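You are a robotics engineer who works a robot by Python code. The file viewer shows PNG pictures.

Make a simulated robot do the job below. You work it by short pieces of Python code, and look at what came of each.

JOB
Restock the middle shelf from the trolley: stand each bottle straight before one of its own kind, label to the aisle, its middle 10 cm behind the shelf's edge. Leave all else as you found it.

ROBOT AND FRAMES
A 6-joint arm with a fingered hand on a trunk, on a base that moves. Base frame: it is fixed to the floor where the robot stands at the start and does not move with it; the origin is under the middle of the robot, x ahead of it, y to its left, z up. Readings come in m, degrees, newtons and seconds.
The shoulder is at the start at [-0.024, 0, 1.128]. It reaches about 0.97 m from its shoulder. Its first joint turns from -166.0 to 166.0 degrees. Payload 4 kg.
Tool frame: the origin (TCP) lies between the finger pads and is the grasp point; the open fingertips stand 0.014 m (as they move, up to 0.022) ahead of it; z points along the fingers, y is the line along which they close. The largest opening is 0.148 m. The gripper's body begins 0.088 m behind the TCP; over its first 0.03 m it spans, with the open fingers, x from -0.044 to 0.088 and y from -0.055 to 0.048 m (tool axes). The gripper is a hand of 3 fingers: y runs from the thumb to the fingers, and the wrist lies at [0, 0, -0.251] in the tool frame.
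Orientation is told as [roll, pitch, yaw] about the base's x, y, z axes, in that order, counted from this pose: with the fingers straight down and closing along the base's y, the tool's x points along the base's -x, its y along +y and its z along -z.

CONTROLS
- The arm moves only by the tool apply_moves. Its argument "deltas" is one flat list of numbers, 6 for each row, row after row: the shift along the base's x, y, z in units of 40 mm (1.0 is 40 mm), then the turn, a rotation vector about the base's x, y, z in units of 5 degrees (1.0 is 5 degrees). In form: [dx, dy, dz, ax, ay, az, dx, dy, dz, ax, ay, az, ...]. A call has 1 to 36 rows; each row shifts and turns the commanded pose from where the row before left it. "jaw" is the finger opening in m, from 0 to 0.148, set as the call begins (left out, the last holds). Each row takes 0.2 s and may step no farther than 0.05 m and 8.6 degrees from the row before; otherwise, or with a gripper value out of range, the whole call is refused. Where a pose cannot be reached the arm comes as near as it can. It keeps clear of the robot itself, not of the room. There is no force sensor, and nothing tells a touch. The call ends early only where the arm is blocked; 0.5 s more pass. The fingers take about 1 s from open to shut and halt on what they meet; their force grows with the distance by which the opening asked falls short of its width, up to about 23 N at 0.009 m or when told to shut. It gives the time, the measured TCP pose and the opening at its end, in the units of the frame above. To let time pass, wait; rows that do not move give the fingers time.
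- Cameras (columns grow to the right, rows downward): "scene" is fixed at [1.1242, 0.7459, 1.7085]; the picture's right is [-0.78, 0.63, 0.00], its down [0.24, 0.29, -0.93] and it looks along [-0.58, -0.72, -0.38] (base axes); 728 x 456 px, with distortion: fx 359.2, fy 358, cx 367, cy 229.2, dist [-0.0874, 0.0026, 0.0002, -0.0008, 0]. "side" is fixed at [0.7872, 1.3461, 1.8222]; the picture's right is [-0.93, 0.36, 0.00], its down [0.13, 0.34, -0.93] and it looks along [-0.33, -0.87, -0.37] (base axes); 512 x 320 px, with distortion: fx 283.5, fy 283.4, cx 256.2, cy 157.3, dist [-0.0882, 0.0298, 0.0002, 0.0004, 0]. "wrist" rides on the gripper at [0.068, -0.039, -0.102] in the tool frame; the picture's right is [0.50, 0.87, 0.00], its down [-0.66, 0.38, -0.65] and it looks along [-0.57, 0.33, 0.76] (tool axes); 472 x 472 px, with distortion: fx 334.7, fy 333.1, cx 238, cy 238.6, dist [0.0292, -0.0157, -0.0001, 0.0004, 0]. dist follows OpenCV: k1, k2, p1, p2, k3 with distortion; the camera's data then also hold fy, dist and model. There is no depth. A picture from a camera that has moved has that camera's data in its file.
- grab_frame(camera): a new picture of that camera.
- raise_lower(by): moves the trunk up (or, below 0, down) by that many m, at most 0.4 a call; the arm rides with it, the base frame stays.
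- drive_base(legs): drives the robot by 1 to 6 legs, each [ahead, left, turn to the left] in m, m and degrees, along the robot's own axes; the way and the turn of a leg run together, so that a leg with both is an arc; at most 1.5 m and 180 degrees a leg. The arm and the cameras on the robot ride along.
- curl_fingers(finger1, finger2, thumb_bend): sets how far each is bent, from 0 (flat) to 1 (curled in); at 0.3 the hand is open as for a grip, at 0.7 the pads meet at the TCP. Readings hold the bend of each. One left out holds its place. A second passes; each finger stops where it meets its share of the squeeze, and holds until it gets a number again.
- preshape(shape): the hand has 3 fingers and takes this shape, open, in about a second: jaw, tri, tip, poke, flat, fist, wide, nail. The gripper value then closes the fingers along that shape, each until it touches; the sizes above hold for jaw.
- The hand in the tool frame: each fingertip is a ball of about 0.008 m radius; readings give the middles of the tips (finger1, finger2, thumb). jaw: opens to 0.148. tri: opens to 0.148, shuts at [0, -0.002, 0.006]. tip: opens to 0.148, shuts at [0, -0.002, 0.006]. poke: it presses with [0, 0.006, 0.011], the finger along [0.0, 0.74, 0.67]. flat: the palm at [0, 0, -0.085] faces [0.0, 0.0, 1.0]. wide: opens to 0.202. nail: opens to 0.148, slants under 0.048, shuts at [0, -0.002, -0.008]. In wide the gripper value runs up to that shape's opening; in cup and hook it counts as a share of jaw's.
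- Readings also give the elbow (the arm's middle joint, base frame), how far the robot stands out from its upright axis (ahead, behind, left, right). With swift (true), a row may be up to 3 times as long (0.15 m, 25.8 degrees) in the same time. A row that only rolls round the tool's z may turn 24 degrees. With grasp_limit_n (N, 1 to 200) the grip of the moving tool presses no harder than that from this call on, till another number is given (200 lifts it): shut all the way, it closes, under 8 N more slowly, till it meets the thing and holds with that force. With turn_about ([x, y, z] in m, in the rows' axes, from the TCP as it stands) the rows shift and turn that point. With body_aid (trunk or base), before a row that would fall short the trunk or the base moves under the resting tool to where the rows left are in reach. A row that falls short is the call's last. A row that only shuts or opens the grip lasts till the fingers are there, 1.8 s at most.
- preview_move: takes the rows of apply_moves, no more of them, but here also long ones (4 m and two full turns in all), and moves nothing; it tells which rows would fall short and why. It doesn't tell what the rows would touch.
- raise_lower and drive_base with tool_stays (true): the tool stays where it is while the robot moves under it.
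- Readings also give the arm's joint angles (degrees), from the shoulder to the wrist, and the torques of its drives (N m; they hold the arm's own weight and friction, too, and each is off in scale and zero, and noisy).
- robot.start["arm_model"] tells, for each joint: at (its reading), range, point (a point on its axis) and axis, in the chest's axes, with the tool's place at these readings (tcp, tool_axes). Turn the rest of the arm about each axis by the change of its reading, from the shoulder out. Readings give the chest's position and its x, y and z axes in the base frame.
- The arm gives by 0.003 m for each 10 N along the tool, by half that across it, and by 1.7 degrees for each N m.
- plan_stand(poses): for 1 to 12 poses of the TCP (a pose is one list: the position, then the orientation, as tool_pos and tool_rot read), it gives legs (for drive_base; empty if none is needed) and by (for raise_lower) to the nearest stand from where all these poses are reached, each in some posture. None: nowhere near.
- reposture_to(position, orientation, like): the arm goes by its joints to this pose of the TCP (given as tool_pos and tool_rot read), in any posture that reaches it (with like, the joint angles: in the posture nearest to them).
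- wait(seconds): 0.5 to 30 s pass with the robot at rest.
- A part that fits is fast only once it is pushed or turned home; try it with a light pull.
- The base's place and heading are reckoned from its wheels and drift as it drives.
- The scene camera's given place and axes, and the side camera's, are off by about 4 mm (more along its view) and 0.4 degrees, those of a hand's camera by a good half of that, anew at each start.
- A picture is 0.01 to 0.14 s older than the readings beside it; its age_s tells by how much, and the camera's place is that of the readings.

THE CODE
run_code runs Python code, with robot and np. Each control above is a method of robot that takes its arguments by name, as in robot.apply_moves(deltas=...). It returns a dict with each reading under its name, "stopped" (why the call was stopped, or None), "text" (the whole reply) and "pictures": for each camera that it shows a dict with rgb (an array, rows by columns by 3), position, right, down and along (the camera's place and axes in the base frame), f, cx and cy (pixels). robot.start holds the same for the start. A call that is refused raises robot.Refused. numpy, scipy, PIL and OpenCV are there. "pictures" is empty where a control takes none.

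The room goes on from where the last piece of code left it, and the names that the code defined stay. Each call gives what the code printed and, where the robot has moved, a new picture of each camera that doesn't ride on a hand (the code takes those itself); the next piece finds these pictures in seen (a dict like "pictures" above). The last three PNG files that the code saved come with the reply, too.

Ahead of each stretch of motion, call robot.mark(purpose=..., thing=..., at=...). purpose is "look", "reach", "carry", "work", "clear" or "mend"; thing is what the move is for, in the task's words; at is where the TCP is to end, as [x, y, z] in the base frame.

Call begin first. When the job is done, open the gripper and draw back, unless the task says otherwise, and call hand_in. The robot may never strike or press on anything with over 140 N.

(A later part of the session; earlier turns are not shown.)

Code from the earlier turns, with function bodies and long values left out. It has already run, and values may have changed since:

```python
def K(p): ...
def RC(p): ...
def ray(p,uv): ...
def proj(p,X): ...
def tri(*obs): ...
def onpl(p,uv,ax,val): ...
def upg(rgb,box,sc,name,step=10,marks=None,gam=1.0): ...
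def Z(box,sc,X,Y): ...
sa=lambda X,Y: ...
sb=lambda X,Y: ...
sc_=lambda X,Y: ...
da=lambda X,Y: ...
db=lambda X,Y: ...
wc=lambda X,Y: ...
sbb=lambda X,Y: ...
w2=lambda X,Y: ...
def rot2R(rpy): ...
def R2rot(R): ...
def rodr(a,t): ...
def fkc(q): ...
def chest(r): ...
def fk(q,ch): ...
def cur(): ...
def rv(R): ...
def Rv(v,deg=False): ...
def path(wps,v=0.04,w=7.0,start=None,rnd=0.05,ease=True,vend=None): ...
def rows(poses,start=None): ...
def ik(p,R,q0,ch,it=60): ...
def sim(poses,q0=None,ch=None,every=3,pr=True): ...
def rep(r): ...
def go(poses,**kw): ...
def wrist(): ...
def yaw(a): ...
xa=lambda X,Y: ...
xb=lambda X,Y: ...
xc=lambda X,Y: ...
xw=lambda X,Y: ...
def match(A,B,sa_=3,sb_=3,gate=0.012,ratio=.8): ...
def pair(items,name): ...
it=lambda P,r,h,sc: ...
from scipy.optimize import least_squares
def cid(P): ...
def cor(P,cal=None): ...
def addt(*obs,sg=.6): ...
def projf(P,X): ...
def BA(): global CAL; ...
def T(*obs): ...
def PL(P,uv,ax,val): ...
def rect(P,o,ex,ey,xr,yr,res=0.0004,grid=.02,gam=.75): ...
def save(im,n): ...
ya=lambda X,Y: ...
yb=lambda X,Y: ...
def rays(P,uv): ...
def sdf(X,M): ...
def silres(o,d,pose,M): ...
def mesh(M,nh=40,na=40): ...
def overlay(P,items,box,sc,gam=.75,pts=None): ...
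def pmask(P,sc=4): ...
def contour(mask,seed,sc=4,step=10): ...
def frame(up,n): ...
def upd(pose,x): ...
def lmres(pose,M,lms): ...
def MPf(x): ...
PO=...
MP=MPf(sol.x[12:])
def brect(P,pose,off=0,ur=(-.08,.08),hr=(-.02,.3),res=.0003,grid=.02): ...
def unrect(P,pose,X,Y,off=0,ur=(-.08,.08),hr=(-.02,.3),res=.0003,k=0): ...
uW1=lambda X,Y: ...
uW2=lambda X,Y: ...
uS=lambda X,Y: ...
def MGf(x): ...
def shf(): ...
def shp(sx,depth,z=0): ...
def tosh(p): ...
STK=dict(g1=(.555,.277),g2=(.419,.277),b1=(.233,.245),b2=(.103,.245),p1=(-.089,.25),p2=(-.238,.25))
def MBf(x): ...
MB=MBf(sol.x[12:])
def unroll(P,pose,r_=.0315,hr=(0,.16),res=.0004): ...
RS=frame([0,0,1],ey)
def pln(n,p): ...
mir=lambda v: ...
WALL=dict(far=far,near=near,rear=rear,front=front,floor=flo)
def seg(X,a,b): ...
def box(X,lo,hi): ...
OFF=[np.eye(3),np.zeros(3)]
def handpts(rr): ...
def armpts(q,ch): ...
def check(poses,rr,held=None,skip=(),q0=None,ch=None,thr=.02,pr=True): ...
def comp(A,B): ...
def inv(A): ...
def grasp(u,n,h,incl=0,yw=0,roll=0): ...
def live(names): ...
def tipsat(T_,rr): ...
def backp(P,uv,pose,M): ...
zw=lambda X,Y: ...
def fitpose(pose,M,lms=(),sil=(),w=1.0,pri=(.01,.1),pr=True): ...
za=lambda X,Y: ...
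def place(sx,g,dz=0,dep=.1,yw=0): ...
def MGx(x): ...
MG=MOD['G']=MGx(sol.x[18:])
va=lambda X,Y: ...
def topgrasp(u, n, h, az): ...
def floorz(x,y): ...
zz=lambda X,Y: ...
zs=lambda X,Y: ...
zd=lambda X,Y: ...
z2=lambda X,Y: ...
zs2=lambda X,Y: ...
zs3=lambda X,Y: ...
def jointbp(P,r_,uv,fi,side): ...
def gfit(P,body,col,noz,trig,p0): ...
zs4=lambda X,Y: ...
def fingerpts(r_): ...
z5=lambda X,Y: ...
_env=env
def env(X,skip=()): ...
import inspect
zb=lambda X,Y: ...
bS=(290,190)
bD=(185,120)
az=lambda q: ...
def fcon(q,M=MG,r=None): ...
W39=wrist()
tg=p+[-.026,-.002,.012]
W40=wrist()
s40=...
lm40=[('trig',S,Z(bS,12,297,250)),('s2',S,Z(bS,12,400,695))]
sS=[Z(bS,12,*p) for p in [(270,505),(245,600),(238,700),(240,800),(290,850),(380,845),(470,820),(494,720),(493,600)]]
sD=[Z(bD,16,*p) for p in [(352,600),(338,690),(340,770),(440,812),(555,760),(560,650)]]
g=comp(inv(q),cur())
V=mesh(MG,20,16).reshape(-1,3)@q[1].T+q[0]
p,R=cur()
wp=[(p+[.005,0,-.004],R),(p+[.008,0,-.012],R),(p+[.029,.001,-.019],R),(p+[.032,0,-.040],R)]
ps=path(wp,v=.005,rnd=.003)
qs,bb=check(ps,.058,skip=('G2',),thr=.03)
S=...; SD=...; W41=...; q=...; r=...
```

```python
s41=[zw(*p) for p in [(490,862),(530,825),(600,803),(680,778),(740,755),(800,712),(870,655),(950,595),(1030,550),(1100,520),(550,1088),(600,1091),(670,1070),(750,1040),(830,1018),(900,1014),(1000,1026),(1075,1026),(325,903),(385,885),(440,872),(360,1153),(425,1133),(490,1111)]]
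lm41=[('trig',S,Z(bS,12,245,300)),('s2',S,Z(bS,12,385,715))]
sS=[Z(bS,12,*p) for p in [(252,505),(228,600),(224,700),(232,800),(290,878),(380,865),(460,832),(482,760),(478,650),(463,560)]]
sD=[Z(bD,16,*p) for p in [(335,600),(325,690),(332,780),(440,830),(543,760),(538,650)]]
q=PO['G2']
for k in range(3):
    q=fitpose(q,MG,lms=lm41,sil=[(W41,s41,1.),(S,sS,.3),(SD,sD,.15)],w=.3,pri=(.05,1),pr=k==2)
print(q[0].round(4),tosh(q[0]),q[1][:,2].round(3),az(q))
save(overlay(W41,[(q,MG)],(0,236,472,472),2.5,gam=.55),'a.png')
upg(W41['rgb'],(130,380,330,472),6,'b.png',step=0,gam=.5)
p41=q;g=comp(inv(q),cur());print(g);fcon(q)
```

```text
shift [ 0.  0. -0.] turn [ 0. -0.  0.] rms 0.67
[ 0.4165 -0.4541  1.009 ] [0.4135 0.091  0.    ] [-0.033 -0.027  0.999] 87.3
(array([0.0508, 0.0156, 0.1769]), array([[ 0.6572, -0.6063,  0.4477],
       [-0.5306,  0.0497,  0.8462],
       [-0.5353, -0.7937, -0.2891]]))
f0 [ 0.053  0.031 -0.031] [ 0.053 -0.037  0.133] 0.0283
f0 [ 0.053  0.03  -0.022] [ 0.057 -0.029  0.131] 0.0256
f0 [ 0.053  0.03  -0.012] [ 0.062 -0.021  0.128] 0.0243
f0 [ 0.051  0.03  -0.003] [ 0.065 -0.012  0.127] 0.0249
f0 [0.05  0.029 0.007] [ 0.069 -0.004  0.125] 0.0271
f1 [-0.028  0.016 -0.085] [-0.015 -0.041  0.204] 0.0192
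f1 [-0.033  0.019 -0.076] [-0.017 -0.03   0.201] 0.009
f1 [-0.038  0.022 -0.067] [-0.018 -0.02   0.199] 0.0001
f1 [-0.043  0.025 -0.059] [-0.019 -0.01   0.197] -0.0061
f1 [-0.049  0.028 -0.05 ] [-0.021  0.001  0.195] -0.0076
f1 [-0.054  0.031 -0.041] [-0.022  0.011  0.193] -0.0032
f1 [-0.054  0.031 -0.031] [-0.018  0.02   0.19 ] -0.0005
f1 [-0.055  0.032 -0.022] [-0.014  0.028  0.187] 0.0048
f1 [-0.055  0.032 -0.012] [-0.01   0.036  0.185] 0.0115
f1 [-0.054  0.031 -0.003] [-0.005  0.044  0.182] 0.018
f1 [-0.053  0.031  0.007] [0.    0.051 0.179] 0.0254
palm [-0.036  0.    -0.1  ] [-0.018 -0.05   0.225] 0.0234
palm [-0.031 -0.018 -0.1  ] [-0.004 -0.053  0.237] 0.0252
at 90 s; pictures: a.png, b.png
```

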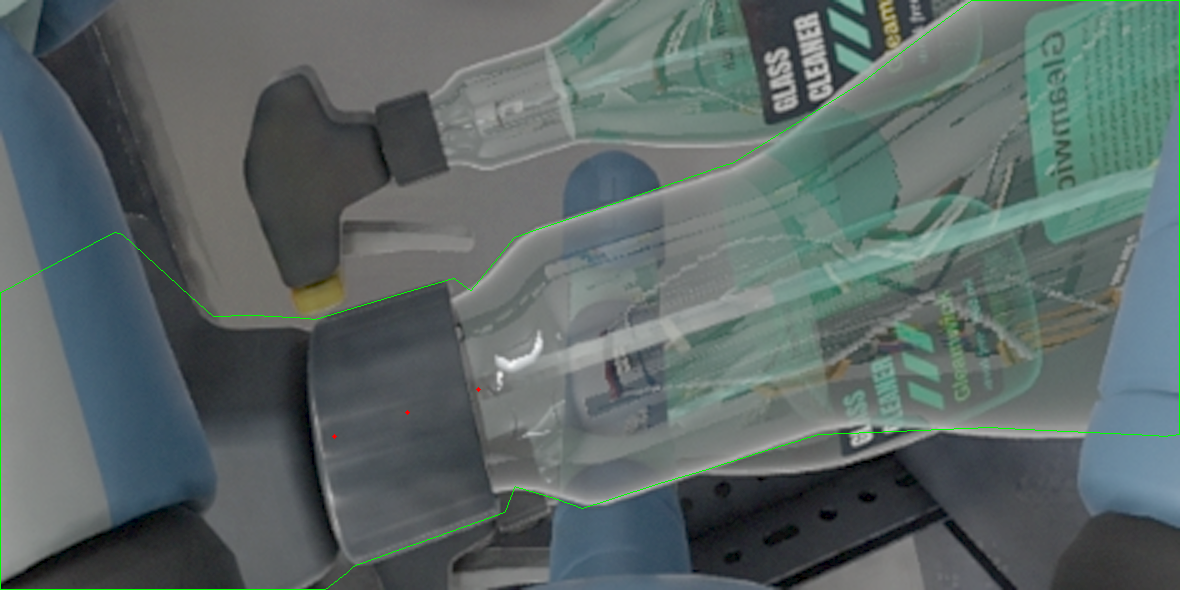

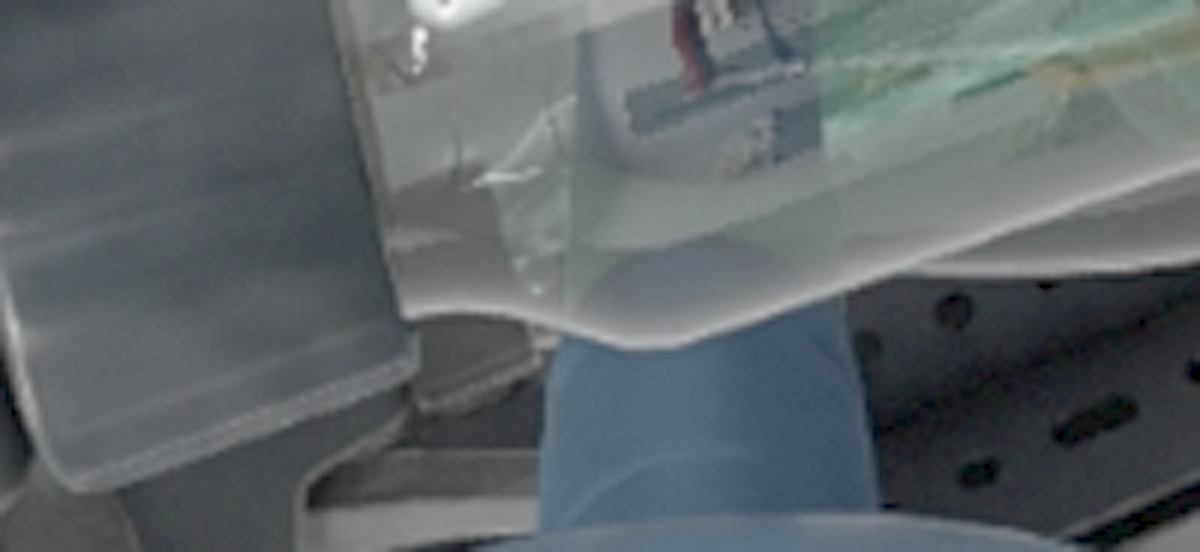

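```python
PO['G2']=(shp(.413,.096,0),Rv([0,0,-4],True)@RS)
p,R=cur()
wp=[(p+RS@[-.011,-.003,-.005],R),(p+RS@[-.036,-.035,-.006],R),(p+RS@[-.06,-.10,-.006],R),(p+RS@[-.065,-.15,-.006],R)]
ps=path(wp[:2],v=.009,rnd=.004,vend=1)+path(wp[2:],start=wp[1],v=.03,rnd=.01)
qs,bb=check(ps,.06,thr=.03)
for i in (1,2,3,4,5,6,7,8):print(i,{k:round(v[0],3) for k,v in check(ps[i:i+1],.06,thr=.02,pr=False)[1].items()})
```

```text
13 rows; ik err 0.0000 max dq [3. 1. 1. 1. 2. 1.] end q [ 12.  30.  83. -63.  94. -20.] min [ 12.  30.  80. -69.  80. -26.] max [ 29.  32.  84. -63.  94. -20.]
  f1-G2 -11mm@0; f1-G2trig 10mm@3; f0-G2 15mm@3; palm-G2 22mm@0
1 {(np.str_('f0'), 'G2'): np.float64(0.019), (np.str_('f1'), 'G2'): np.float64(-0.004), (np.str_('f1'), 'G2trig'): np.float64(0.013)}
2 {(np.str_('f0'), 'G2'): np.float64(0.015), (np.str_('f1'), 'G2'): np.float64(-0.0), (np.str_('f1'), 'G2trig'): np.float64(0.011)}
3 {(np.str_('f0'), 'G2'): np.float64(0.015), (np.str_('f1'), 'G2'): np.float64(0.0), (np.str_('f1'), 'G2trig'): np.float64(0.01)}
4 {(np.str_('f0'), 'G2'): np.float64(0.016), (np.str_('f1'), 'G2'): np.float64(0.001), (np.str_('f1'), 'G2trig'): np.float64(0.012)}
5 {(np.str_('f0'), 'G2'): np.float64(0.019), (np.str_('f1'), 'G2'): np.float64(0.001), (np.str_('f1'), 'G2trig'): np.float64(0.014)}
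6 {(np.str_('f1'), 'G2'): np.float64(0.0), (np.str_('f1'), 'G2trig'): np.float64(0.017)}
7 {(np.str_('f1'), 'G2'): np.float64(-0.001)}
8 {(np.str_('f1'), 'G2'): np.float64(0.013)}
at 90 s; pictures: none, as the robot has not moved
```

```python
wp=[(p+RS@[-.012,-.002,-.005],R),(p+RS@[-.043,-.028,-.006],R),(p+RS@[-.066,-.075,-.006],R),(p+RS@[-.066,-.15,0],R)]
ps=path(wp[:2],v=.011,rnd=.004,vend=1)+path(wp[2:],start=wp[1],v=.03,rnd=.01)
qs,bb=check(ps,.06,thr=.03)
cl=[min([v[0] for v in check(ps[i:i+1],.06,thr=.05,pr=False)[1].values()]+[1]) for i in range(len(ps))];print(np.round(cl,3))
if min(cl[3:])>.003:
    robot.mark(purpose='clear',thing='second green spray bottle',at=wp[-1][0].round(3).tolist())
    r=go(ps)
    q=PO['G2']
    W42=wrist();S=robot.grab_frame(camera='scene')['pictures']['scene'];SD=robot.grab_frame(camera='side')['pictures']['side']
    save(overlay(W42,live(['G2','g2','b1','b2']),(0,0,472,472),2.5,gam=.65),'a.png')
    save(overlay(S,live(['G1','G2']),(255,190,345,285),10),'b.png')
    upg(S['rgb'],(290,370,420,456),9,'c.png',step=10,gam=.75)
```

```text
12 rows; ik err 0.0000 max dq [3. 2. 2. 1. 2. 2.] end q [ 12.  30.  83. -63.  95. -21.] min [ 12.  30.  77. -69.  80. -27.] max [ 29.  34.  84. -63.  95. -21.]
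  f1-G2 -10mm@0; f1-G2trig 9mm@3; f0-G2 9mm@3; palm-G2 22mm@0
[-0.01  -0.002  0.004  0.007  0.009  0.01   0.009  0.021  0.039  1.     1.     1.   ]
{'stopped': None, 'clock': 92.6, 'tool_pos': [0.4199, -0.3203, 1.1836], 'tool_rot': [-67.2, -32.6, -43.0], 'finger_gap': 0.0998, 'bend': [0.43, 0.43, 0.43], 'joint angles': [11.9, 29.6, 0.0, 82.9, -63.0, 94.8, -21.3]}
err [-0.     -0.0004 -0.0001] [0.01 0.13 0.15]
at 93 s; pictures: scene, side, a.png, b.png, c.png
```

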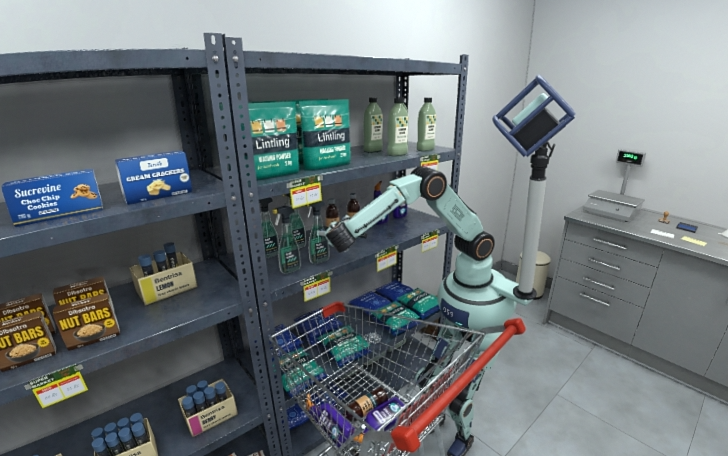

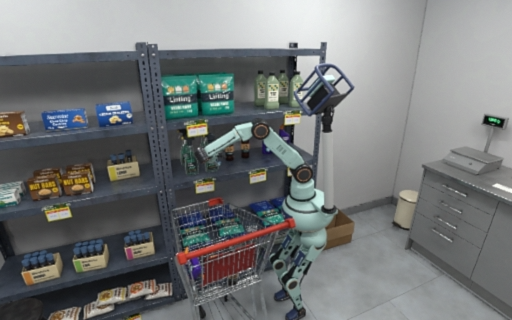

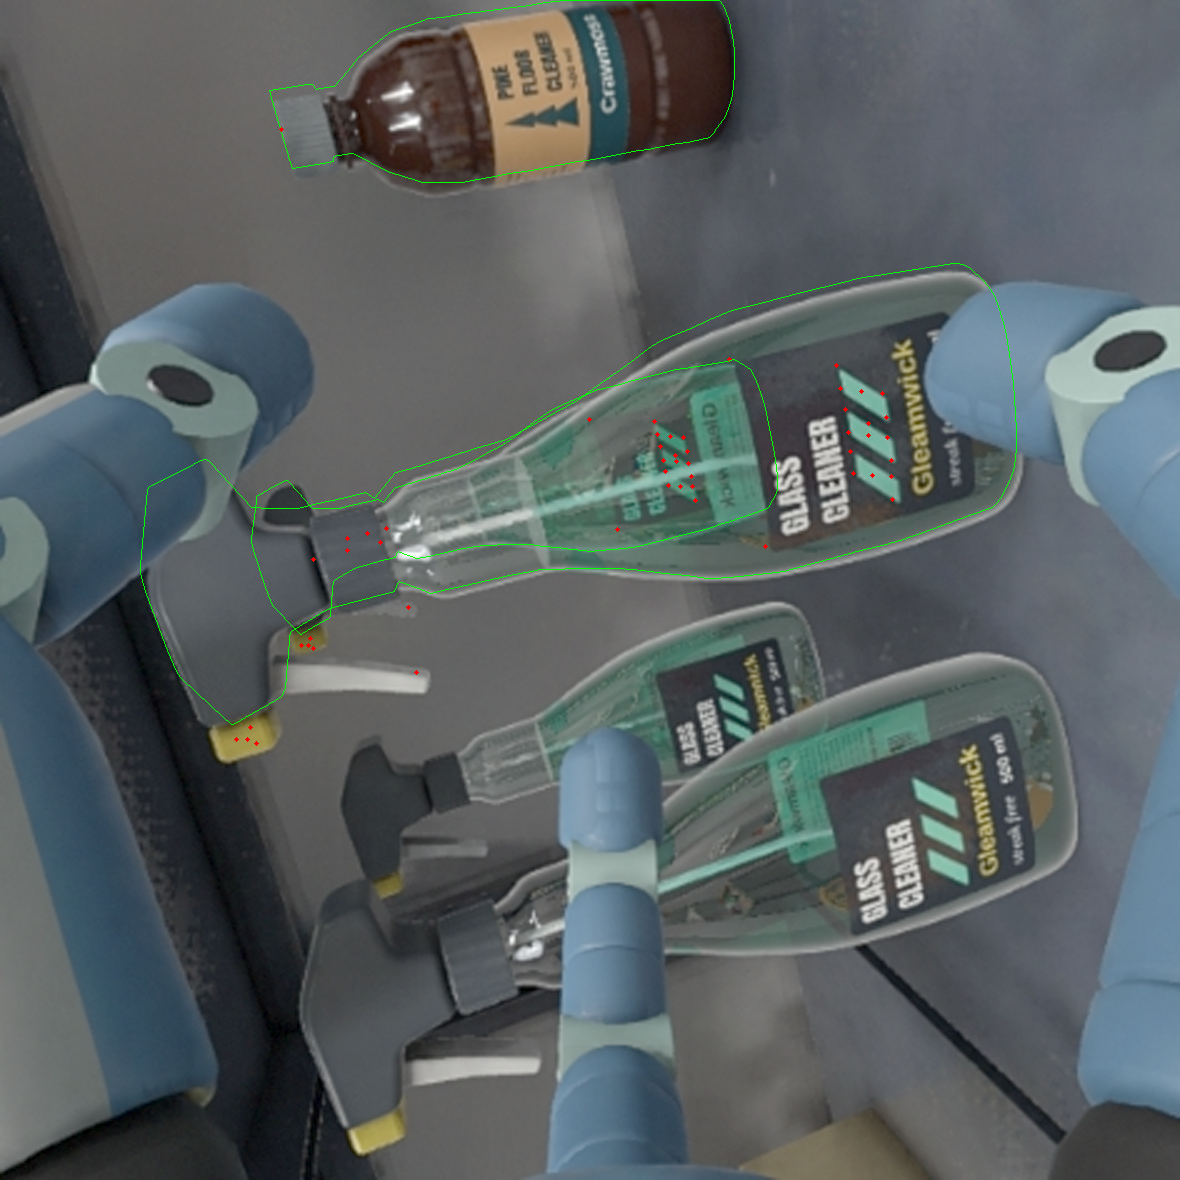

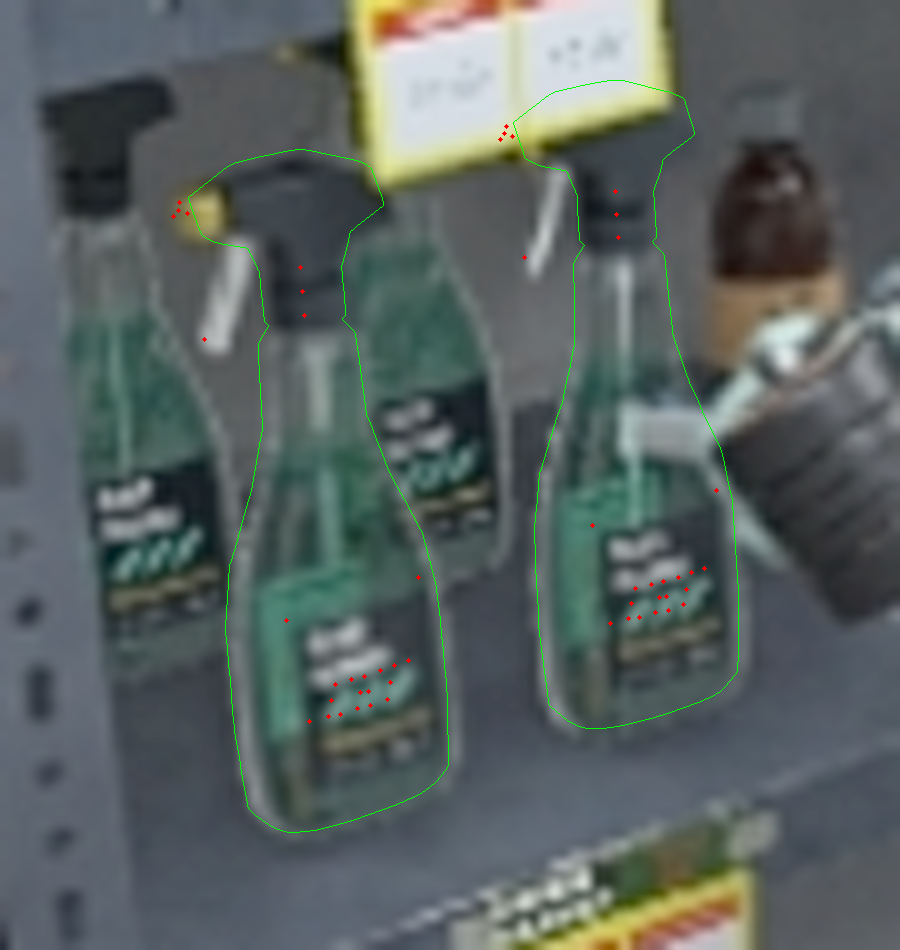

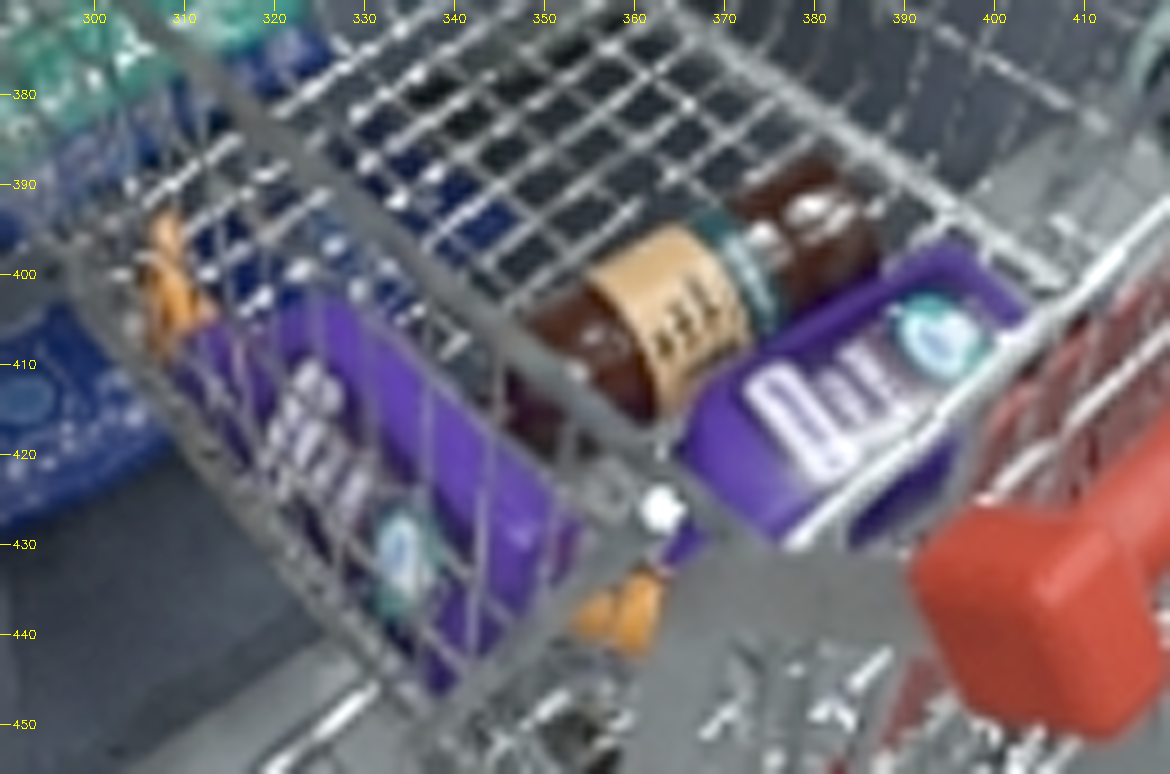

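```python
PO['G2']=(shp(.415,.096,0),Rv([0,0,-4],True)@RS)
print(MP,MB,WALL,STK,OFF)
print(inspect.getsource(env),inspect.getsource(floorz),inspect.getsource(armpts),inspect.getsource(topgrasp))
save(overlay(S,live(['B1','P1','P2','B2']),(290,370,450,456),7),'a.png')
upg(SD['rgb'],(170,225,270,300),11,'b.png',step=10,gam=.75)
```

```text
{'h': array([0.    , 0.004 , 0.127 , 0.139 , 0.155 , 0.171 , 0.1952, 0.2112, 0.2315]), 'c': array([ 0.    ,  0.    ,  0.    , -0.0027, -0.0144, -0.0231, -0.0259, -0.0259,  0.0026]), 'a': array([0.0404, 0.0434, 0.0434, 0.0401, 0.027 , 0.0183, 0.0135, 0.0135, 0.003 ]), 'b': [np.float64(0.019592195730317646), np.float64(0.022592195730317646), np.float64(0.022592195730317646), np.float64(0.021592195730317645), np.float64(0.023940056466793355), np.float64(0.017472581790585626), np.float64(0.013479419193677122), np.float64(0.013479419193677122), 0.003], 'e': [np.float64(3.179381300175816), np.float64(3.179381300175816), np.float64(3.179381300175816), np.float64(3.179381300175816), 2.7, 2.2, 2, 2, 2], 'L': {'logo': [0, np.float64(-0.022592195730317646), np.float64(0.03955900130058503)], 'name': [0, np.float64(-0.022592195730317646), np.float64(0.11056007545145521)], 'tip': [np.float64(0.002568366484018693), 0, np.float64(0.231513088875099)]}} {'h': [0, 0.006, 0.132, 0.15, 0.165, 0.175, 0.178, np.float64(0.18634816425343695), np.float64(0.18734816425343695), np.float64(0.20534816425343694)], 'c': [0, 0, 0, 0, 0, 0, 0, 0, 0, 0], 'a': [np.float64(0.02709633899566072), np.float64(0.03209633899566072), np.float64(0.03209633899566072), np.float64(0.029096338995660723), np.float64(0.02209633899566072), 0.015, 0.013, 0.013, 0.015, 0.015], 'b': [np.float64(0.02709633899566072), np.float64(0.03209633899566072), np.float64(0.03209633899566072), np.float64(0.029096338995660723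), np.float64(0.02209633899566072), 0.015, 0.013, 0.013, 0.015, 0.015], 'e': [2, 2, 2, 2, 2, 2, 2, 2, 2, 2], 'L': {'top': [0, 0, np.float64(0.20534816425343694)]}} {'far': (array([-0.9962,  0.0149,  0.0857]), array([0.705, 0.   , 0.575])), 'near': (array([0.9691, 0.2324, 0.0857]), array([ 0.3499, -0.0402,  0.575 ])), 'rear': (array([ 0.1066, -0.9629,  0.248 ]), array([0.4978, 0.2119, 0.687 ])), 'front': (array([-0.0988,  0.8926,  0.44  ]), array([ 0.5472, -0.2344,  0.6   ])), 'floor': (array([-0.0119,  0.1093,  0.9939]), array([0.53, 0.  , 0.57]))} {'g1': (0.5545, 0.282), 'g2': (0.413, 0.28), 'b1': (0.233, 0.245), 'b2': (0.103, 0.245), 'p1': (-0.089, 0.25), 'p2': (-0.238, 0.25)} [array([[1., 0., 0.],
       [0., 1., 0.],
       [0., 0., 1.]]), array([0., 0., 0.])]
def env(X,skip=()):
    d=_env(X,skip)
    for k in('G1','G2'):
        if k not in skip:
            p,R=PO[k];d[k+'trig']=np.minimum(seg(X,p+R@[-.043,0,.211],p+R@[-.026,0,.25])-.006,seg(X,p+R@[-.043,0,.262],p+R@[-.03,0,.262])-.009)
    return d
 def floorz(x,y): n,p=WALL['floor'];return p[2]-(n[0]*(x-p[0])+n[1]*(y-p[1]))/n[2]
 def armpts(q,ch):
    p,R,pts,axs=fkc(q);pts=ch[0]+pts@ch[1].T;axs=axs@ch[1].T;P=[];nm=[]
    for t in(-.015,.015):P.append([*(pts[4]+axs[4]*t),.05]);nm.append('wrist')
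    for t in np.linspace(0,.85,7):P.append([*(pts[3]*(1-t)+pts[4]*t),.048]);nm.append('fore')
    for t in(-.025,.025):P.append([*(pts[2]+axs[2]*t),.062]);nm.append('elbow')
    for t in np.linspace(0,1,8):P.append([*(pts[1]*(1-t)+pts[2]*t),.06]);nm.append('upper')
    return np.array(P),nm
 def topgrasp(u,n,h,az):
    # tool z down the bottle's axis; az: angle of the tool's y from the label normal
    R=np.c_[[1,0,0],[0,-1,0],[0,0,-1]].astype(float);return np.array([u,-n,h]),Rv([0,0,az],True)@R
at 93 s; pictures: a.png, b.png
```

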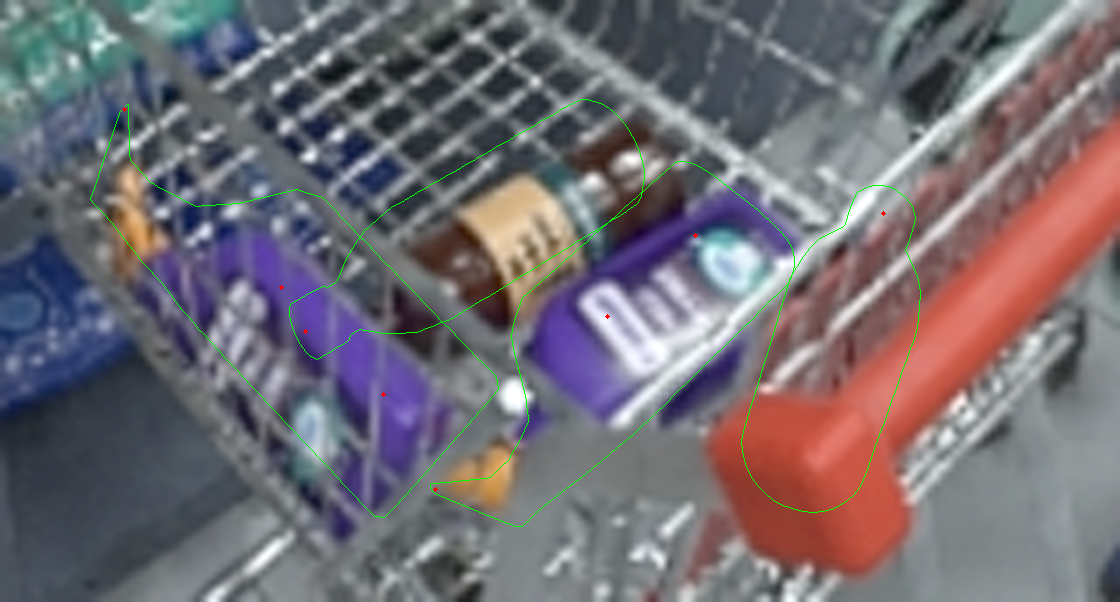

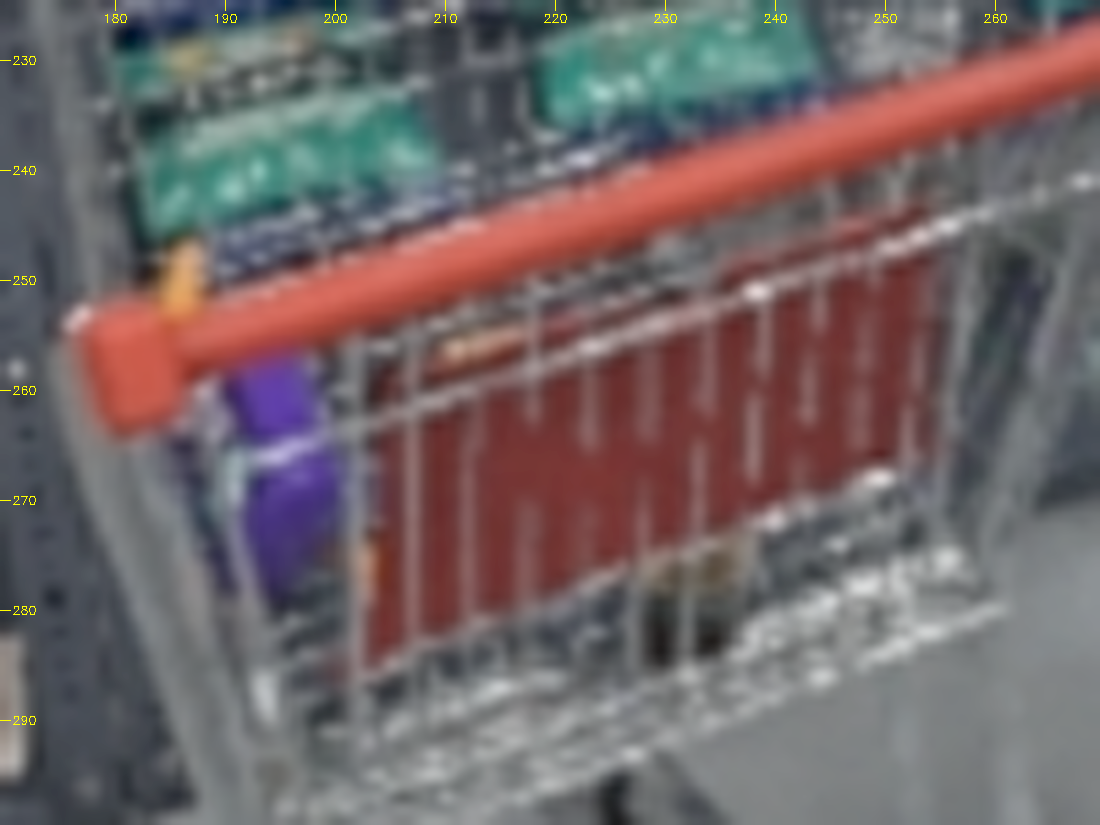

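```python
b9=lambda X,Y:Z((290,370),9,X,Y)
nf=WALL['floor'][0]
# stock brown bottle from three wrist views
sb=[(W40,[zw(*p) for p in [(445,190),(480,182),(520,181),(470,300),(530,290),(565,165),(600,120),(660,92),(740,76),(850,58),(960,44),(1060,32),(1100,90),(1095,170),(1040,232),(960,257),(880,273),(760,300),(680,315),(620,307),(575,275)]],1.),
    (W42,[zw(*p) for p in [(275,100),(310,93),(295,175),(330,168),(365,80),(400,40),(470,20),(560,8),(400,183),(440,197),(500,188),(580,172),(680,150),(725,125),(737,70)]],1.),
    (W39,[zw(*p) for p in [(378,110),(430,98),(405,222),(465,215),(500,75),(550,15),(530,220),(600,245),(700,228),(820,203),(950,175),(1020,130),(1048,50)]],1.)]
def fitup(p0,M,sil,z=None):
    SL=[rays(P,pts)+(wt,) for P,pts,wt in sil]
    f=lambda x:np.concatenate([silres(O,d,(p0[0]+[x[0],x[1],x[2]*(z is None)],p0[1]),M)*wt for O,d,wt in SL]+[[x[2]*.3]])*1000
    so=least_squares(f,np.zeros(3),loss='soft_l1',x_scale=.001);print('rms',np.sqrt((so.fun**2).mean()).round(2),so.fun.round(1));return (p0[0]+so.x*[1,1,z is None],p0[1])
q=fitup(PO['b1'],MB,sb);print(tosh(q[0]));b1n=q
save(overlay(W40,[(q,MB)],(150,0,472,150),3.5),'a.png')
save(unroll(W40,q),'b.png')
```

```text
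rms 1.4 [ 0.5  1.1  1.7  0.1  1.2 -2.5  0.9  0.6  0.7  1.   0.3  0.8 -0.1  0.1 -2.3 -0.3 -0.6  0.1  0.7  0.3 -4.1  0.3  0.1  1.2 -0.7 -4.6 -0.2  0.9  0.7  1.1  3.5
  2.2  1.5 -0.1 -0.   0.9 -0.1  0.4  0.1  1.  -1.2  2.3  0.1  2.   0.5  0.4 -0.  -0.4 -0.5 -0.4]
[ 0.2352  0.2479 -0.0023]
at 93 s; pictures: a.png, b.png
```

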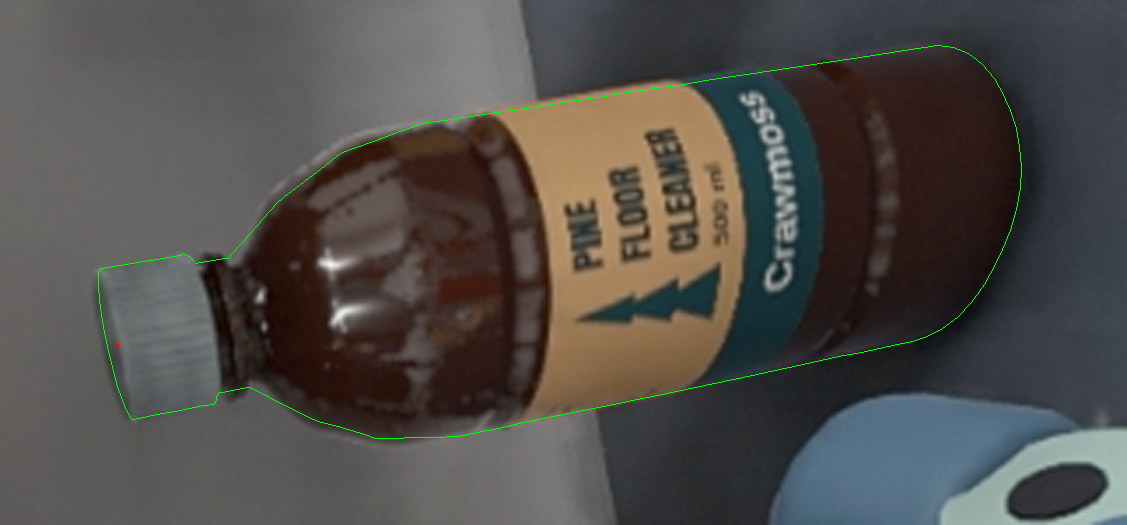

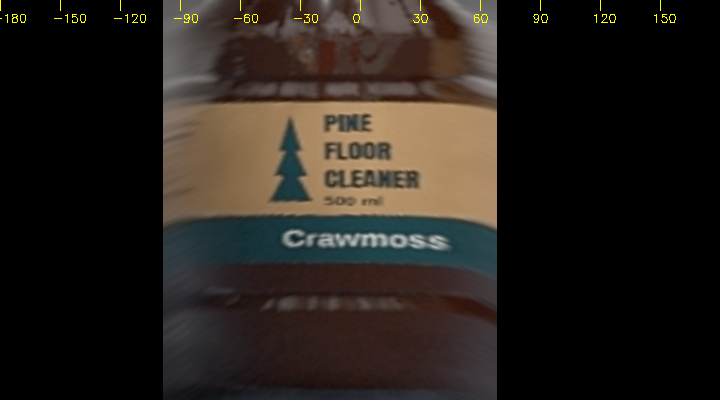

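```python
PO['b1']=(b1n[0]*[1,1,0]+[0,0,1.008],RS);STK['b1']=(.235,.248)
MB['a']=[.028,.0327,.0327,.0305,.0235,.015,.013,.013,.0155,.0155];MB['b']=list(MB['a'])
cyl=lambda a,h,r_=.0327:[r_*np.sin(np.radians(a)),-r_*np.cos(np.radians(a)),h]
MB['L'].update(tip=cyl(-37,.113),tl=cyl(-47.5,.0795),tr=cyl(-26,.0795),C=cyl(-38,.0645),s=cyl(39,.0635),pine=cyl(-8,.1105),floor=cyl(-3,.0995),clean=cyl(4,.0883),craw=cyl(0,.064),tree=cyl(-37,.091))
def fitlying(pose,M,lms,sil,wf=1.,w=.3,pri=(.05,1),extra=None):
    SL=[rays(P,pts)+(wt,) for P,pts,wt in sil];V=mesh(M,20,16).reshape(-1,3)
    def f(x):
        q=upd(pose,x);o=[x[:3]/pri[0]*.001,x[3:]*10/pri[1]*.001]+[silres(O,d,q,M)*wt for O,d,wt in SL]
        if len(lms):o.append(lmres(q,M,lms)*w)
        o.append(np.array(extra(q,V@q[1].T+q[0]))*wf)
        return np.concatenate(o)*1000
    so=least_squares(f,np.zeros(6),loss='soft_l1',f_scale=1,x_scale=.001,max_nfev=80);print('rms %.2f'%np.sqrt((so.fun[6:]**2).mean()));return upd(pose,so.x)
fd=lambda X:(X-WALL['floor'][1])@nf
flat=lambda r_:(lambda q,V:[fd(q[0]+q[1][:,2]*.01)-r_,fd(q[0]+q[1][:,2]*.12)-r_])
desc=lambda q:print('base',q[0].round(4),'up',q[1][:,2].round(3),'u',q[1][:,0].round(3),'n',(-q[1][:,1]).round(3))
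print(fd(PO['B1'][0]),fd(PO['P1'][0]))
q=(PO['B1'][0]+[-.012,.025,-.003],Rv([-25,0,0],True)@PO['B1'][1])
q=fitlying(q,MB,[('floor',S,b9(690,315))],[(S,[b9(*p) for p in [(535,305),(590,265),(680,222),(740,188),(810,152),(852,172),(882,240),(660,420)]],.5)],extra=flat(.0315));desc(q);B1n=q
q=(PO['P1'][0]+[0,.012,0],PO['P1'][1])
q=fitlying(q,MP,[('logo',S,b9(940,340)),('name',S,b9(800,420)),('tip',S,b9(572,622))],[(S,[b9(*p) for p in [(680,450),(720,375),(800,320),(940,242),(1020,295),(870,550),(950,490)]],.5)],w=.5,extra=lambda q,V:[fd(q[0]+q[1][:,2]*.01)-.0235,fd(q[0]+q[1][:,2]*.12)-.0235]);desc(q);P1n=q
q=(PO['P2'][0]+[.02,0,0],Rv([0,35,0],True)@Rv([15,0,0],True)@PO['P2'][1])
b11=lambda X,Y:Z((170,225),11,X,Y)
q=fitlying(q,MP,[('logo',S,b9(405,560)),('name',S,b9(305,425)),('tip',S,b9(168,213)),('tip',SD,b11(188,240)),('logo',SD,b11(232,485))],[(S,[b9(*p) for p in [(290,305),(345,297),(450,400),(575,520),(450,700),(300,520),(195,370),(150,320)]],.5),(SD,[b11(*p) for p in [(310,390),(335,480),(275,600)]],.25)],w=.5,extra=lambda q,V:[fd(V).min()*.5]);desc(q);P2n=q
save(overlay(S,[(B1n,MB),(P1n,MP),(P2n,MP)],(290,370,420,456),9),'a.png')
V=mesh(MP,20,16).reshape(-1,3)@q[1].T+q[0];print(((V-WALL['far'][1])@WALL['far'][0]).min(),fd(V).min())
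```

```text
0.028192874414728734 0.026061328419958802
rms 0.36
base [ 0.4289 -0.012   0.6019] up [ 0.998 -0.061  0.018] u [-0.059 -0.794  0.606] n [0.023 0.605 0.796]
rms 1.03
base [0.4071 0.0541 0.586 ] up [0.999 0.045 0.011] u [ 0.042 -0.988  0.148] n [-0.017  0.147  0.989]
rms 0.86
base [0.6578 0.0598 0.6106] up [ 0.059 -0.993  0.102] u [-0.336  0.076  0.939] n [0.94  0.089 0.329]
0.009021698288332 0.0012869897106633946
at 93 s; pictures: a.png
```

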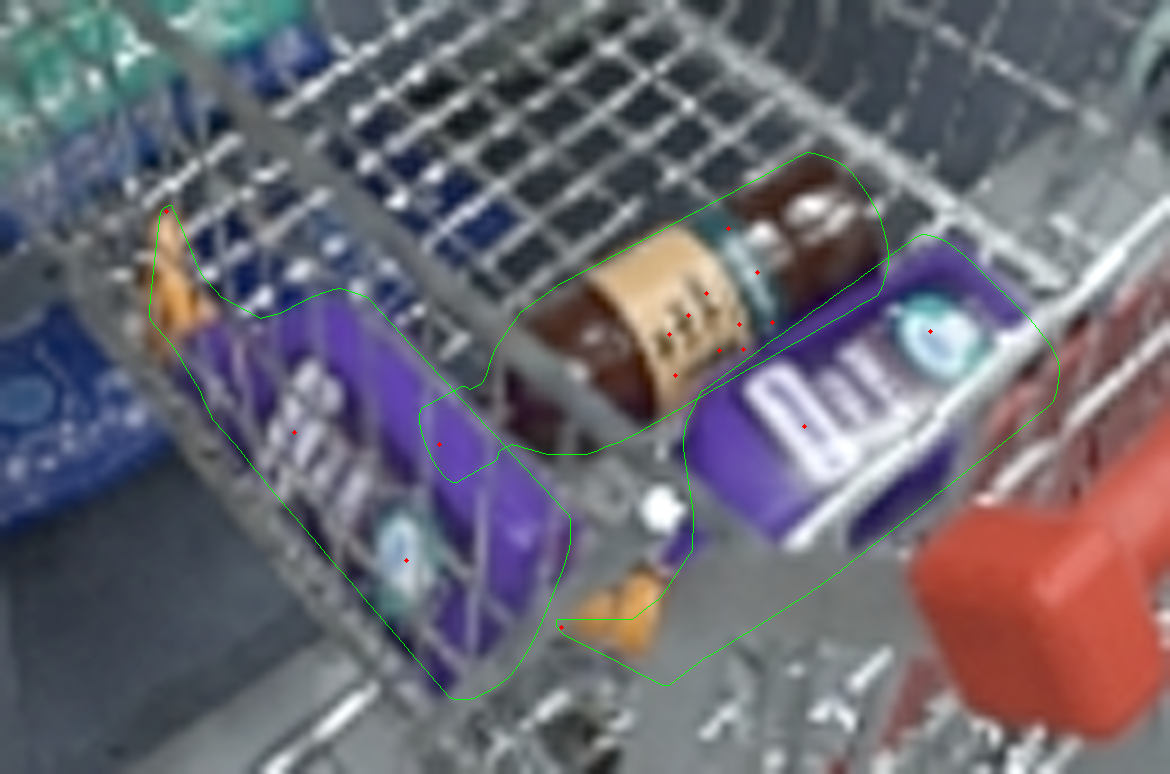

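```python
PO['B1']=(B1n[0]+[0,-.006,0],B1n[1]);PO['P1']=P1n;PO['P2']=P2n
for k in('Gs1','Gs2'):PO.pop(k,None)
def fingerpts(r_):
    j3=np.interp(r_,[.006,.027,.045,.0625,.082,.1],[.018,.037,.051,.0643,.079,.093])+.002;j2=np.interp(r_,[.006,.027,.053,.082,.1],[.043,.056,.065,.073,.077])
    J=np.array([[.032,-.085],[j2,-.046],[j3,-.014],[r_,.007]])
    return np.vstack([np.linspace(J[0],J[1],6)[:-1],np.linspace(J[1],J[2],4)[:-1],np.linspace(J[2],J[3],3)])
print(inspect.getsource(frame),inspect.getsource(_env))
def vframe(pose,nrm):
    z=pose[1][:,2];n=nrm-z*(nrm@z);n/=np.linalg.norm(n);return pose[0],np.c_[np.cross(-n,z),-n,z]
VB=vframe(PO['B1'],nf)
for incl in (10,15,20):
    Tg=comp(VB,grasp(.025,-.003,.085,incl,0,-60));pre=(Tg[0]-Tg[1][:,2]*.13,Tg[1])
    p,R=cur();Rm=Rv(rv(pre[1]@R.T)*.55)@R
    ps=path([(np.array([.46,-.16,1.05]),Rm),pre],v=.045,w=8,rnd=.08)
    print(incl,Tg[0],R2rot(Tg[1]));qs,_=check(ps,.066,thr=.03);check(path([Tg],start=pre),.066,q0=qs[-1])
```

```text
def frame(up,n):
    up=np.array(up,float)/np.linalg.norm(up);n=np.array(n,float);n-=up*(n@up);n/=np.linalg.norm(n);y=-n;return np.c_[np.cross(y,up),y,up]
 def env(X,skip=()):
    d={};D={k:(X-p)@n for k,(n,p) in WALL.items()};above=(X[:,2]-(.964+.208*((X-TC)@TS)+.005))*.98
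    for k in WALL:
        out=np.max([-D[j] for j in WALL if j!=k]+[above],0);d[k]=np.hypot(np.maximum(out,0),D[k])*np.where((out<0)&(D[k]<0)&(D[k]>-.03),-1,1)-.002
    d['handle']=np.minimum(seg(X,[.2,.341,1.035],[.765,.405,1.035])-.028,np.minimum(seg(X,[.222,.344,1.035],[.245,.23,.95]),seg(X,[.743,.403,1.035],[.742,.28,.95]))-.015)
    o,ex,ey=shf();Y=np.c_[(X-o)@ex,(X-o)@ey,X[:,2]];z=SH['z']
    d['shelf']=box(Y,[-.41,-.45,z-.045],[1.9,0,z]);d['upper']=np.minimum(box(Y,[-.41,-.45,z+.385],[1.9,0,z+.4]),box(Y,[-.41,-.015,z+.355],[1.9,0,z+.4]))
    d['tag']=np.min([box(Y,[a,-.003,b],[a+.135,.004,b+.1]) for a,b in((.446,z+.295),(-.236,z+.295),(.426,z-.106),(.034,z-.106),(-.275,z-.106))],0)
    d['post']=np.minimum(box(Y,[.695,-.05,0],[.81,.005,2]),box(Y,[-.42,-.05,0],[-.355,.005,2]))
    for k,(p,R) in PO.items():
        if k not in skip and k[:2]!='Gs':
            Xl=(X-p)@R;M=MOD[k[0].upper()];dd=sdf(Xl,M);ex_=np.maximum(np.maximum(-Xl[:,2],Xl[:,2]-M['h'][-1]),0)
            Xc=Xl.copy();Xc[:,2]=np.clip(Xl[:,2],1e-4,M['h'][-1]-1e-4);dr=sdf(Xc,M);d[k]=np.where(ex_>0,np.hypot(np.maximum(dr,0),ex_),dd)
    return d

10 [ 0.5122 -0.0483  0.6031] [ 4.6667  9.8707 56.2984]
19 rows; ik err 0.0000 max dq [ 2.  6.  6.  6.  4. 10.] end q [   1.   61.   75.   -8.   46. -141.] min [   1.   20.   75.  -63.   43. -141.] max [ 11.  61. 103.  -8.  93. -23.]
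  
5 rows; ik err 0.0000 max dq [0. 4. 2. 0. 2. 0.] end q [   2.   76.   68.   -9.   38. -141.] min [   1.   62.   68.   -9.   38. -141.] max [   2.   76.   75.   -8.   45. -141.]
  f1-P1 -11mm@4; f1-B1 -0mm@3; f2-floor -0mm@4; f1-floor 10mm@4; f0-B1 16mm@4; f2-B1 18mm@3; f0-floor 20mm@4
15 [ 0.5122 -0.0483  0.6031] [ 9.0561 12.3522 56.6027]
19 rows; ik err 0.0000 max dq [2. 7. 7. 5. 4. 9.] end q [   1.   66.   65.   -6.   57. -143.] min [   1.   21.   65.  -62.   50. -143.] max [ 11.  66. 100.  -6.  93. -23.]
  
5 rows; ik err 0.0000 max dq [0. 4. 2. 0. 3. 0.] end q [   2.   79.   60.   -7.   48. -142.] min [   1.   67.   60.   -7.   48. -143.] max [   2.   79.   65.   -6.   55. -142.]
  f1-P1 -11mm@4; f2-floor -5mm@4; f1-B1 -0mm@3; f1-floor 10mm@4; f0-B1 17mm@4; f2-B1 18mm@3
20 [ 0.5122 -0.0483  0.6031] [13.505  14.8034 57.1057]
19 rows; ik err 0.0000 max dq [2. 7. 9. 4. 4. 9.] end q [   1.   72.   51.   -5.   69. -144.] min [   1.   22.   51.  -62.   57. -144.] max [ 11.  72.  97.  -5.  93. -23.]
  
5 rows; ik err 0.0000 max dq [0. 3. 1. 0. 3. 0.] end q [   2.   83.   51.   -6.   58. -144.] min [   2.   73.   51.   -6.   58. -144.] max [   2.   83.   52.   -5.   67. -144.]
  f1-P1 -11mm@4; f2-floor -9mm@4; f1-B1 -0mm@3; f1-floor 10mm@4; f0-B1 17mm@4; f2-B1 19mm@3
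at 93 s; pictures: none, as the robot has not moved
```

```python
Tg=comp(VB,grasp(.025,-.003,.088,6,0,-60));pre=(Tg[0]-Tg[1][:,2]*.12,Tg[1])
p,R=cur();Rm=Rv(rv(pre[1]@R.T)*.55)@R
ps=path([(np.array([.46,-.16,1.05]),Rm),pre],v=.045,w=8.3,rnd=.08)
qs,bb=check(ps,.066,thr=.04)
robot.mark(purpose='reach',thing='lying brown bottle',at=Tg[0].round(3).tolist())
r=go(ps,jaw=.118)
W43=wrist();S=robot.grab_frame(camera='scene')['pictures']['scene']
upg(W43['rgb'],(0,0,472,472),2.5,'a.png',step=0,gam=.7)
save(overlay(W43,live(['B1','P1','P2','B2']),(0,0,472,472),2.5,gam=.7),'b.png')
```

```text
18 rows; ik err 0.0000 max dq [ 2.  6.  5.  7.  5. 12.] end q [   1.   59.   82.  -10.   38. -139.] min [   0.   19.   82.  -63.   36. -139.] max [ 11.  59. 105. -10.  93. -23.]
  
{'stopped': None, 'clock': 96.7, 'tool_pos': [0.5253, -0.0362, 0.7201], 'tool_rot': [1.1, 8.3, 56.2], 'finger_gap': 0.116, 'bend': [0.38, 0.38, 0.39], 'joint angles': [0.8, 59.0, 0.0, 81.6, -10.3, 37.8, -138.4]}
err [-0.0011  0.     -0.0019] [-0.4   0.17  0.02]
at 97 s; pictures: scene, side, a.png, b.png
```

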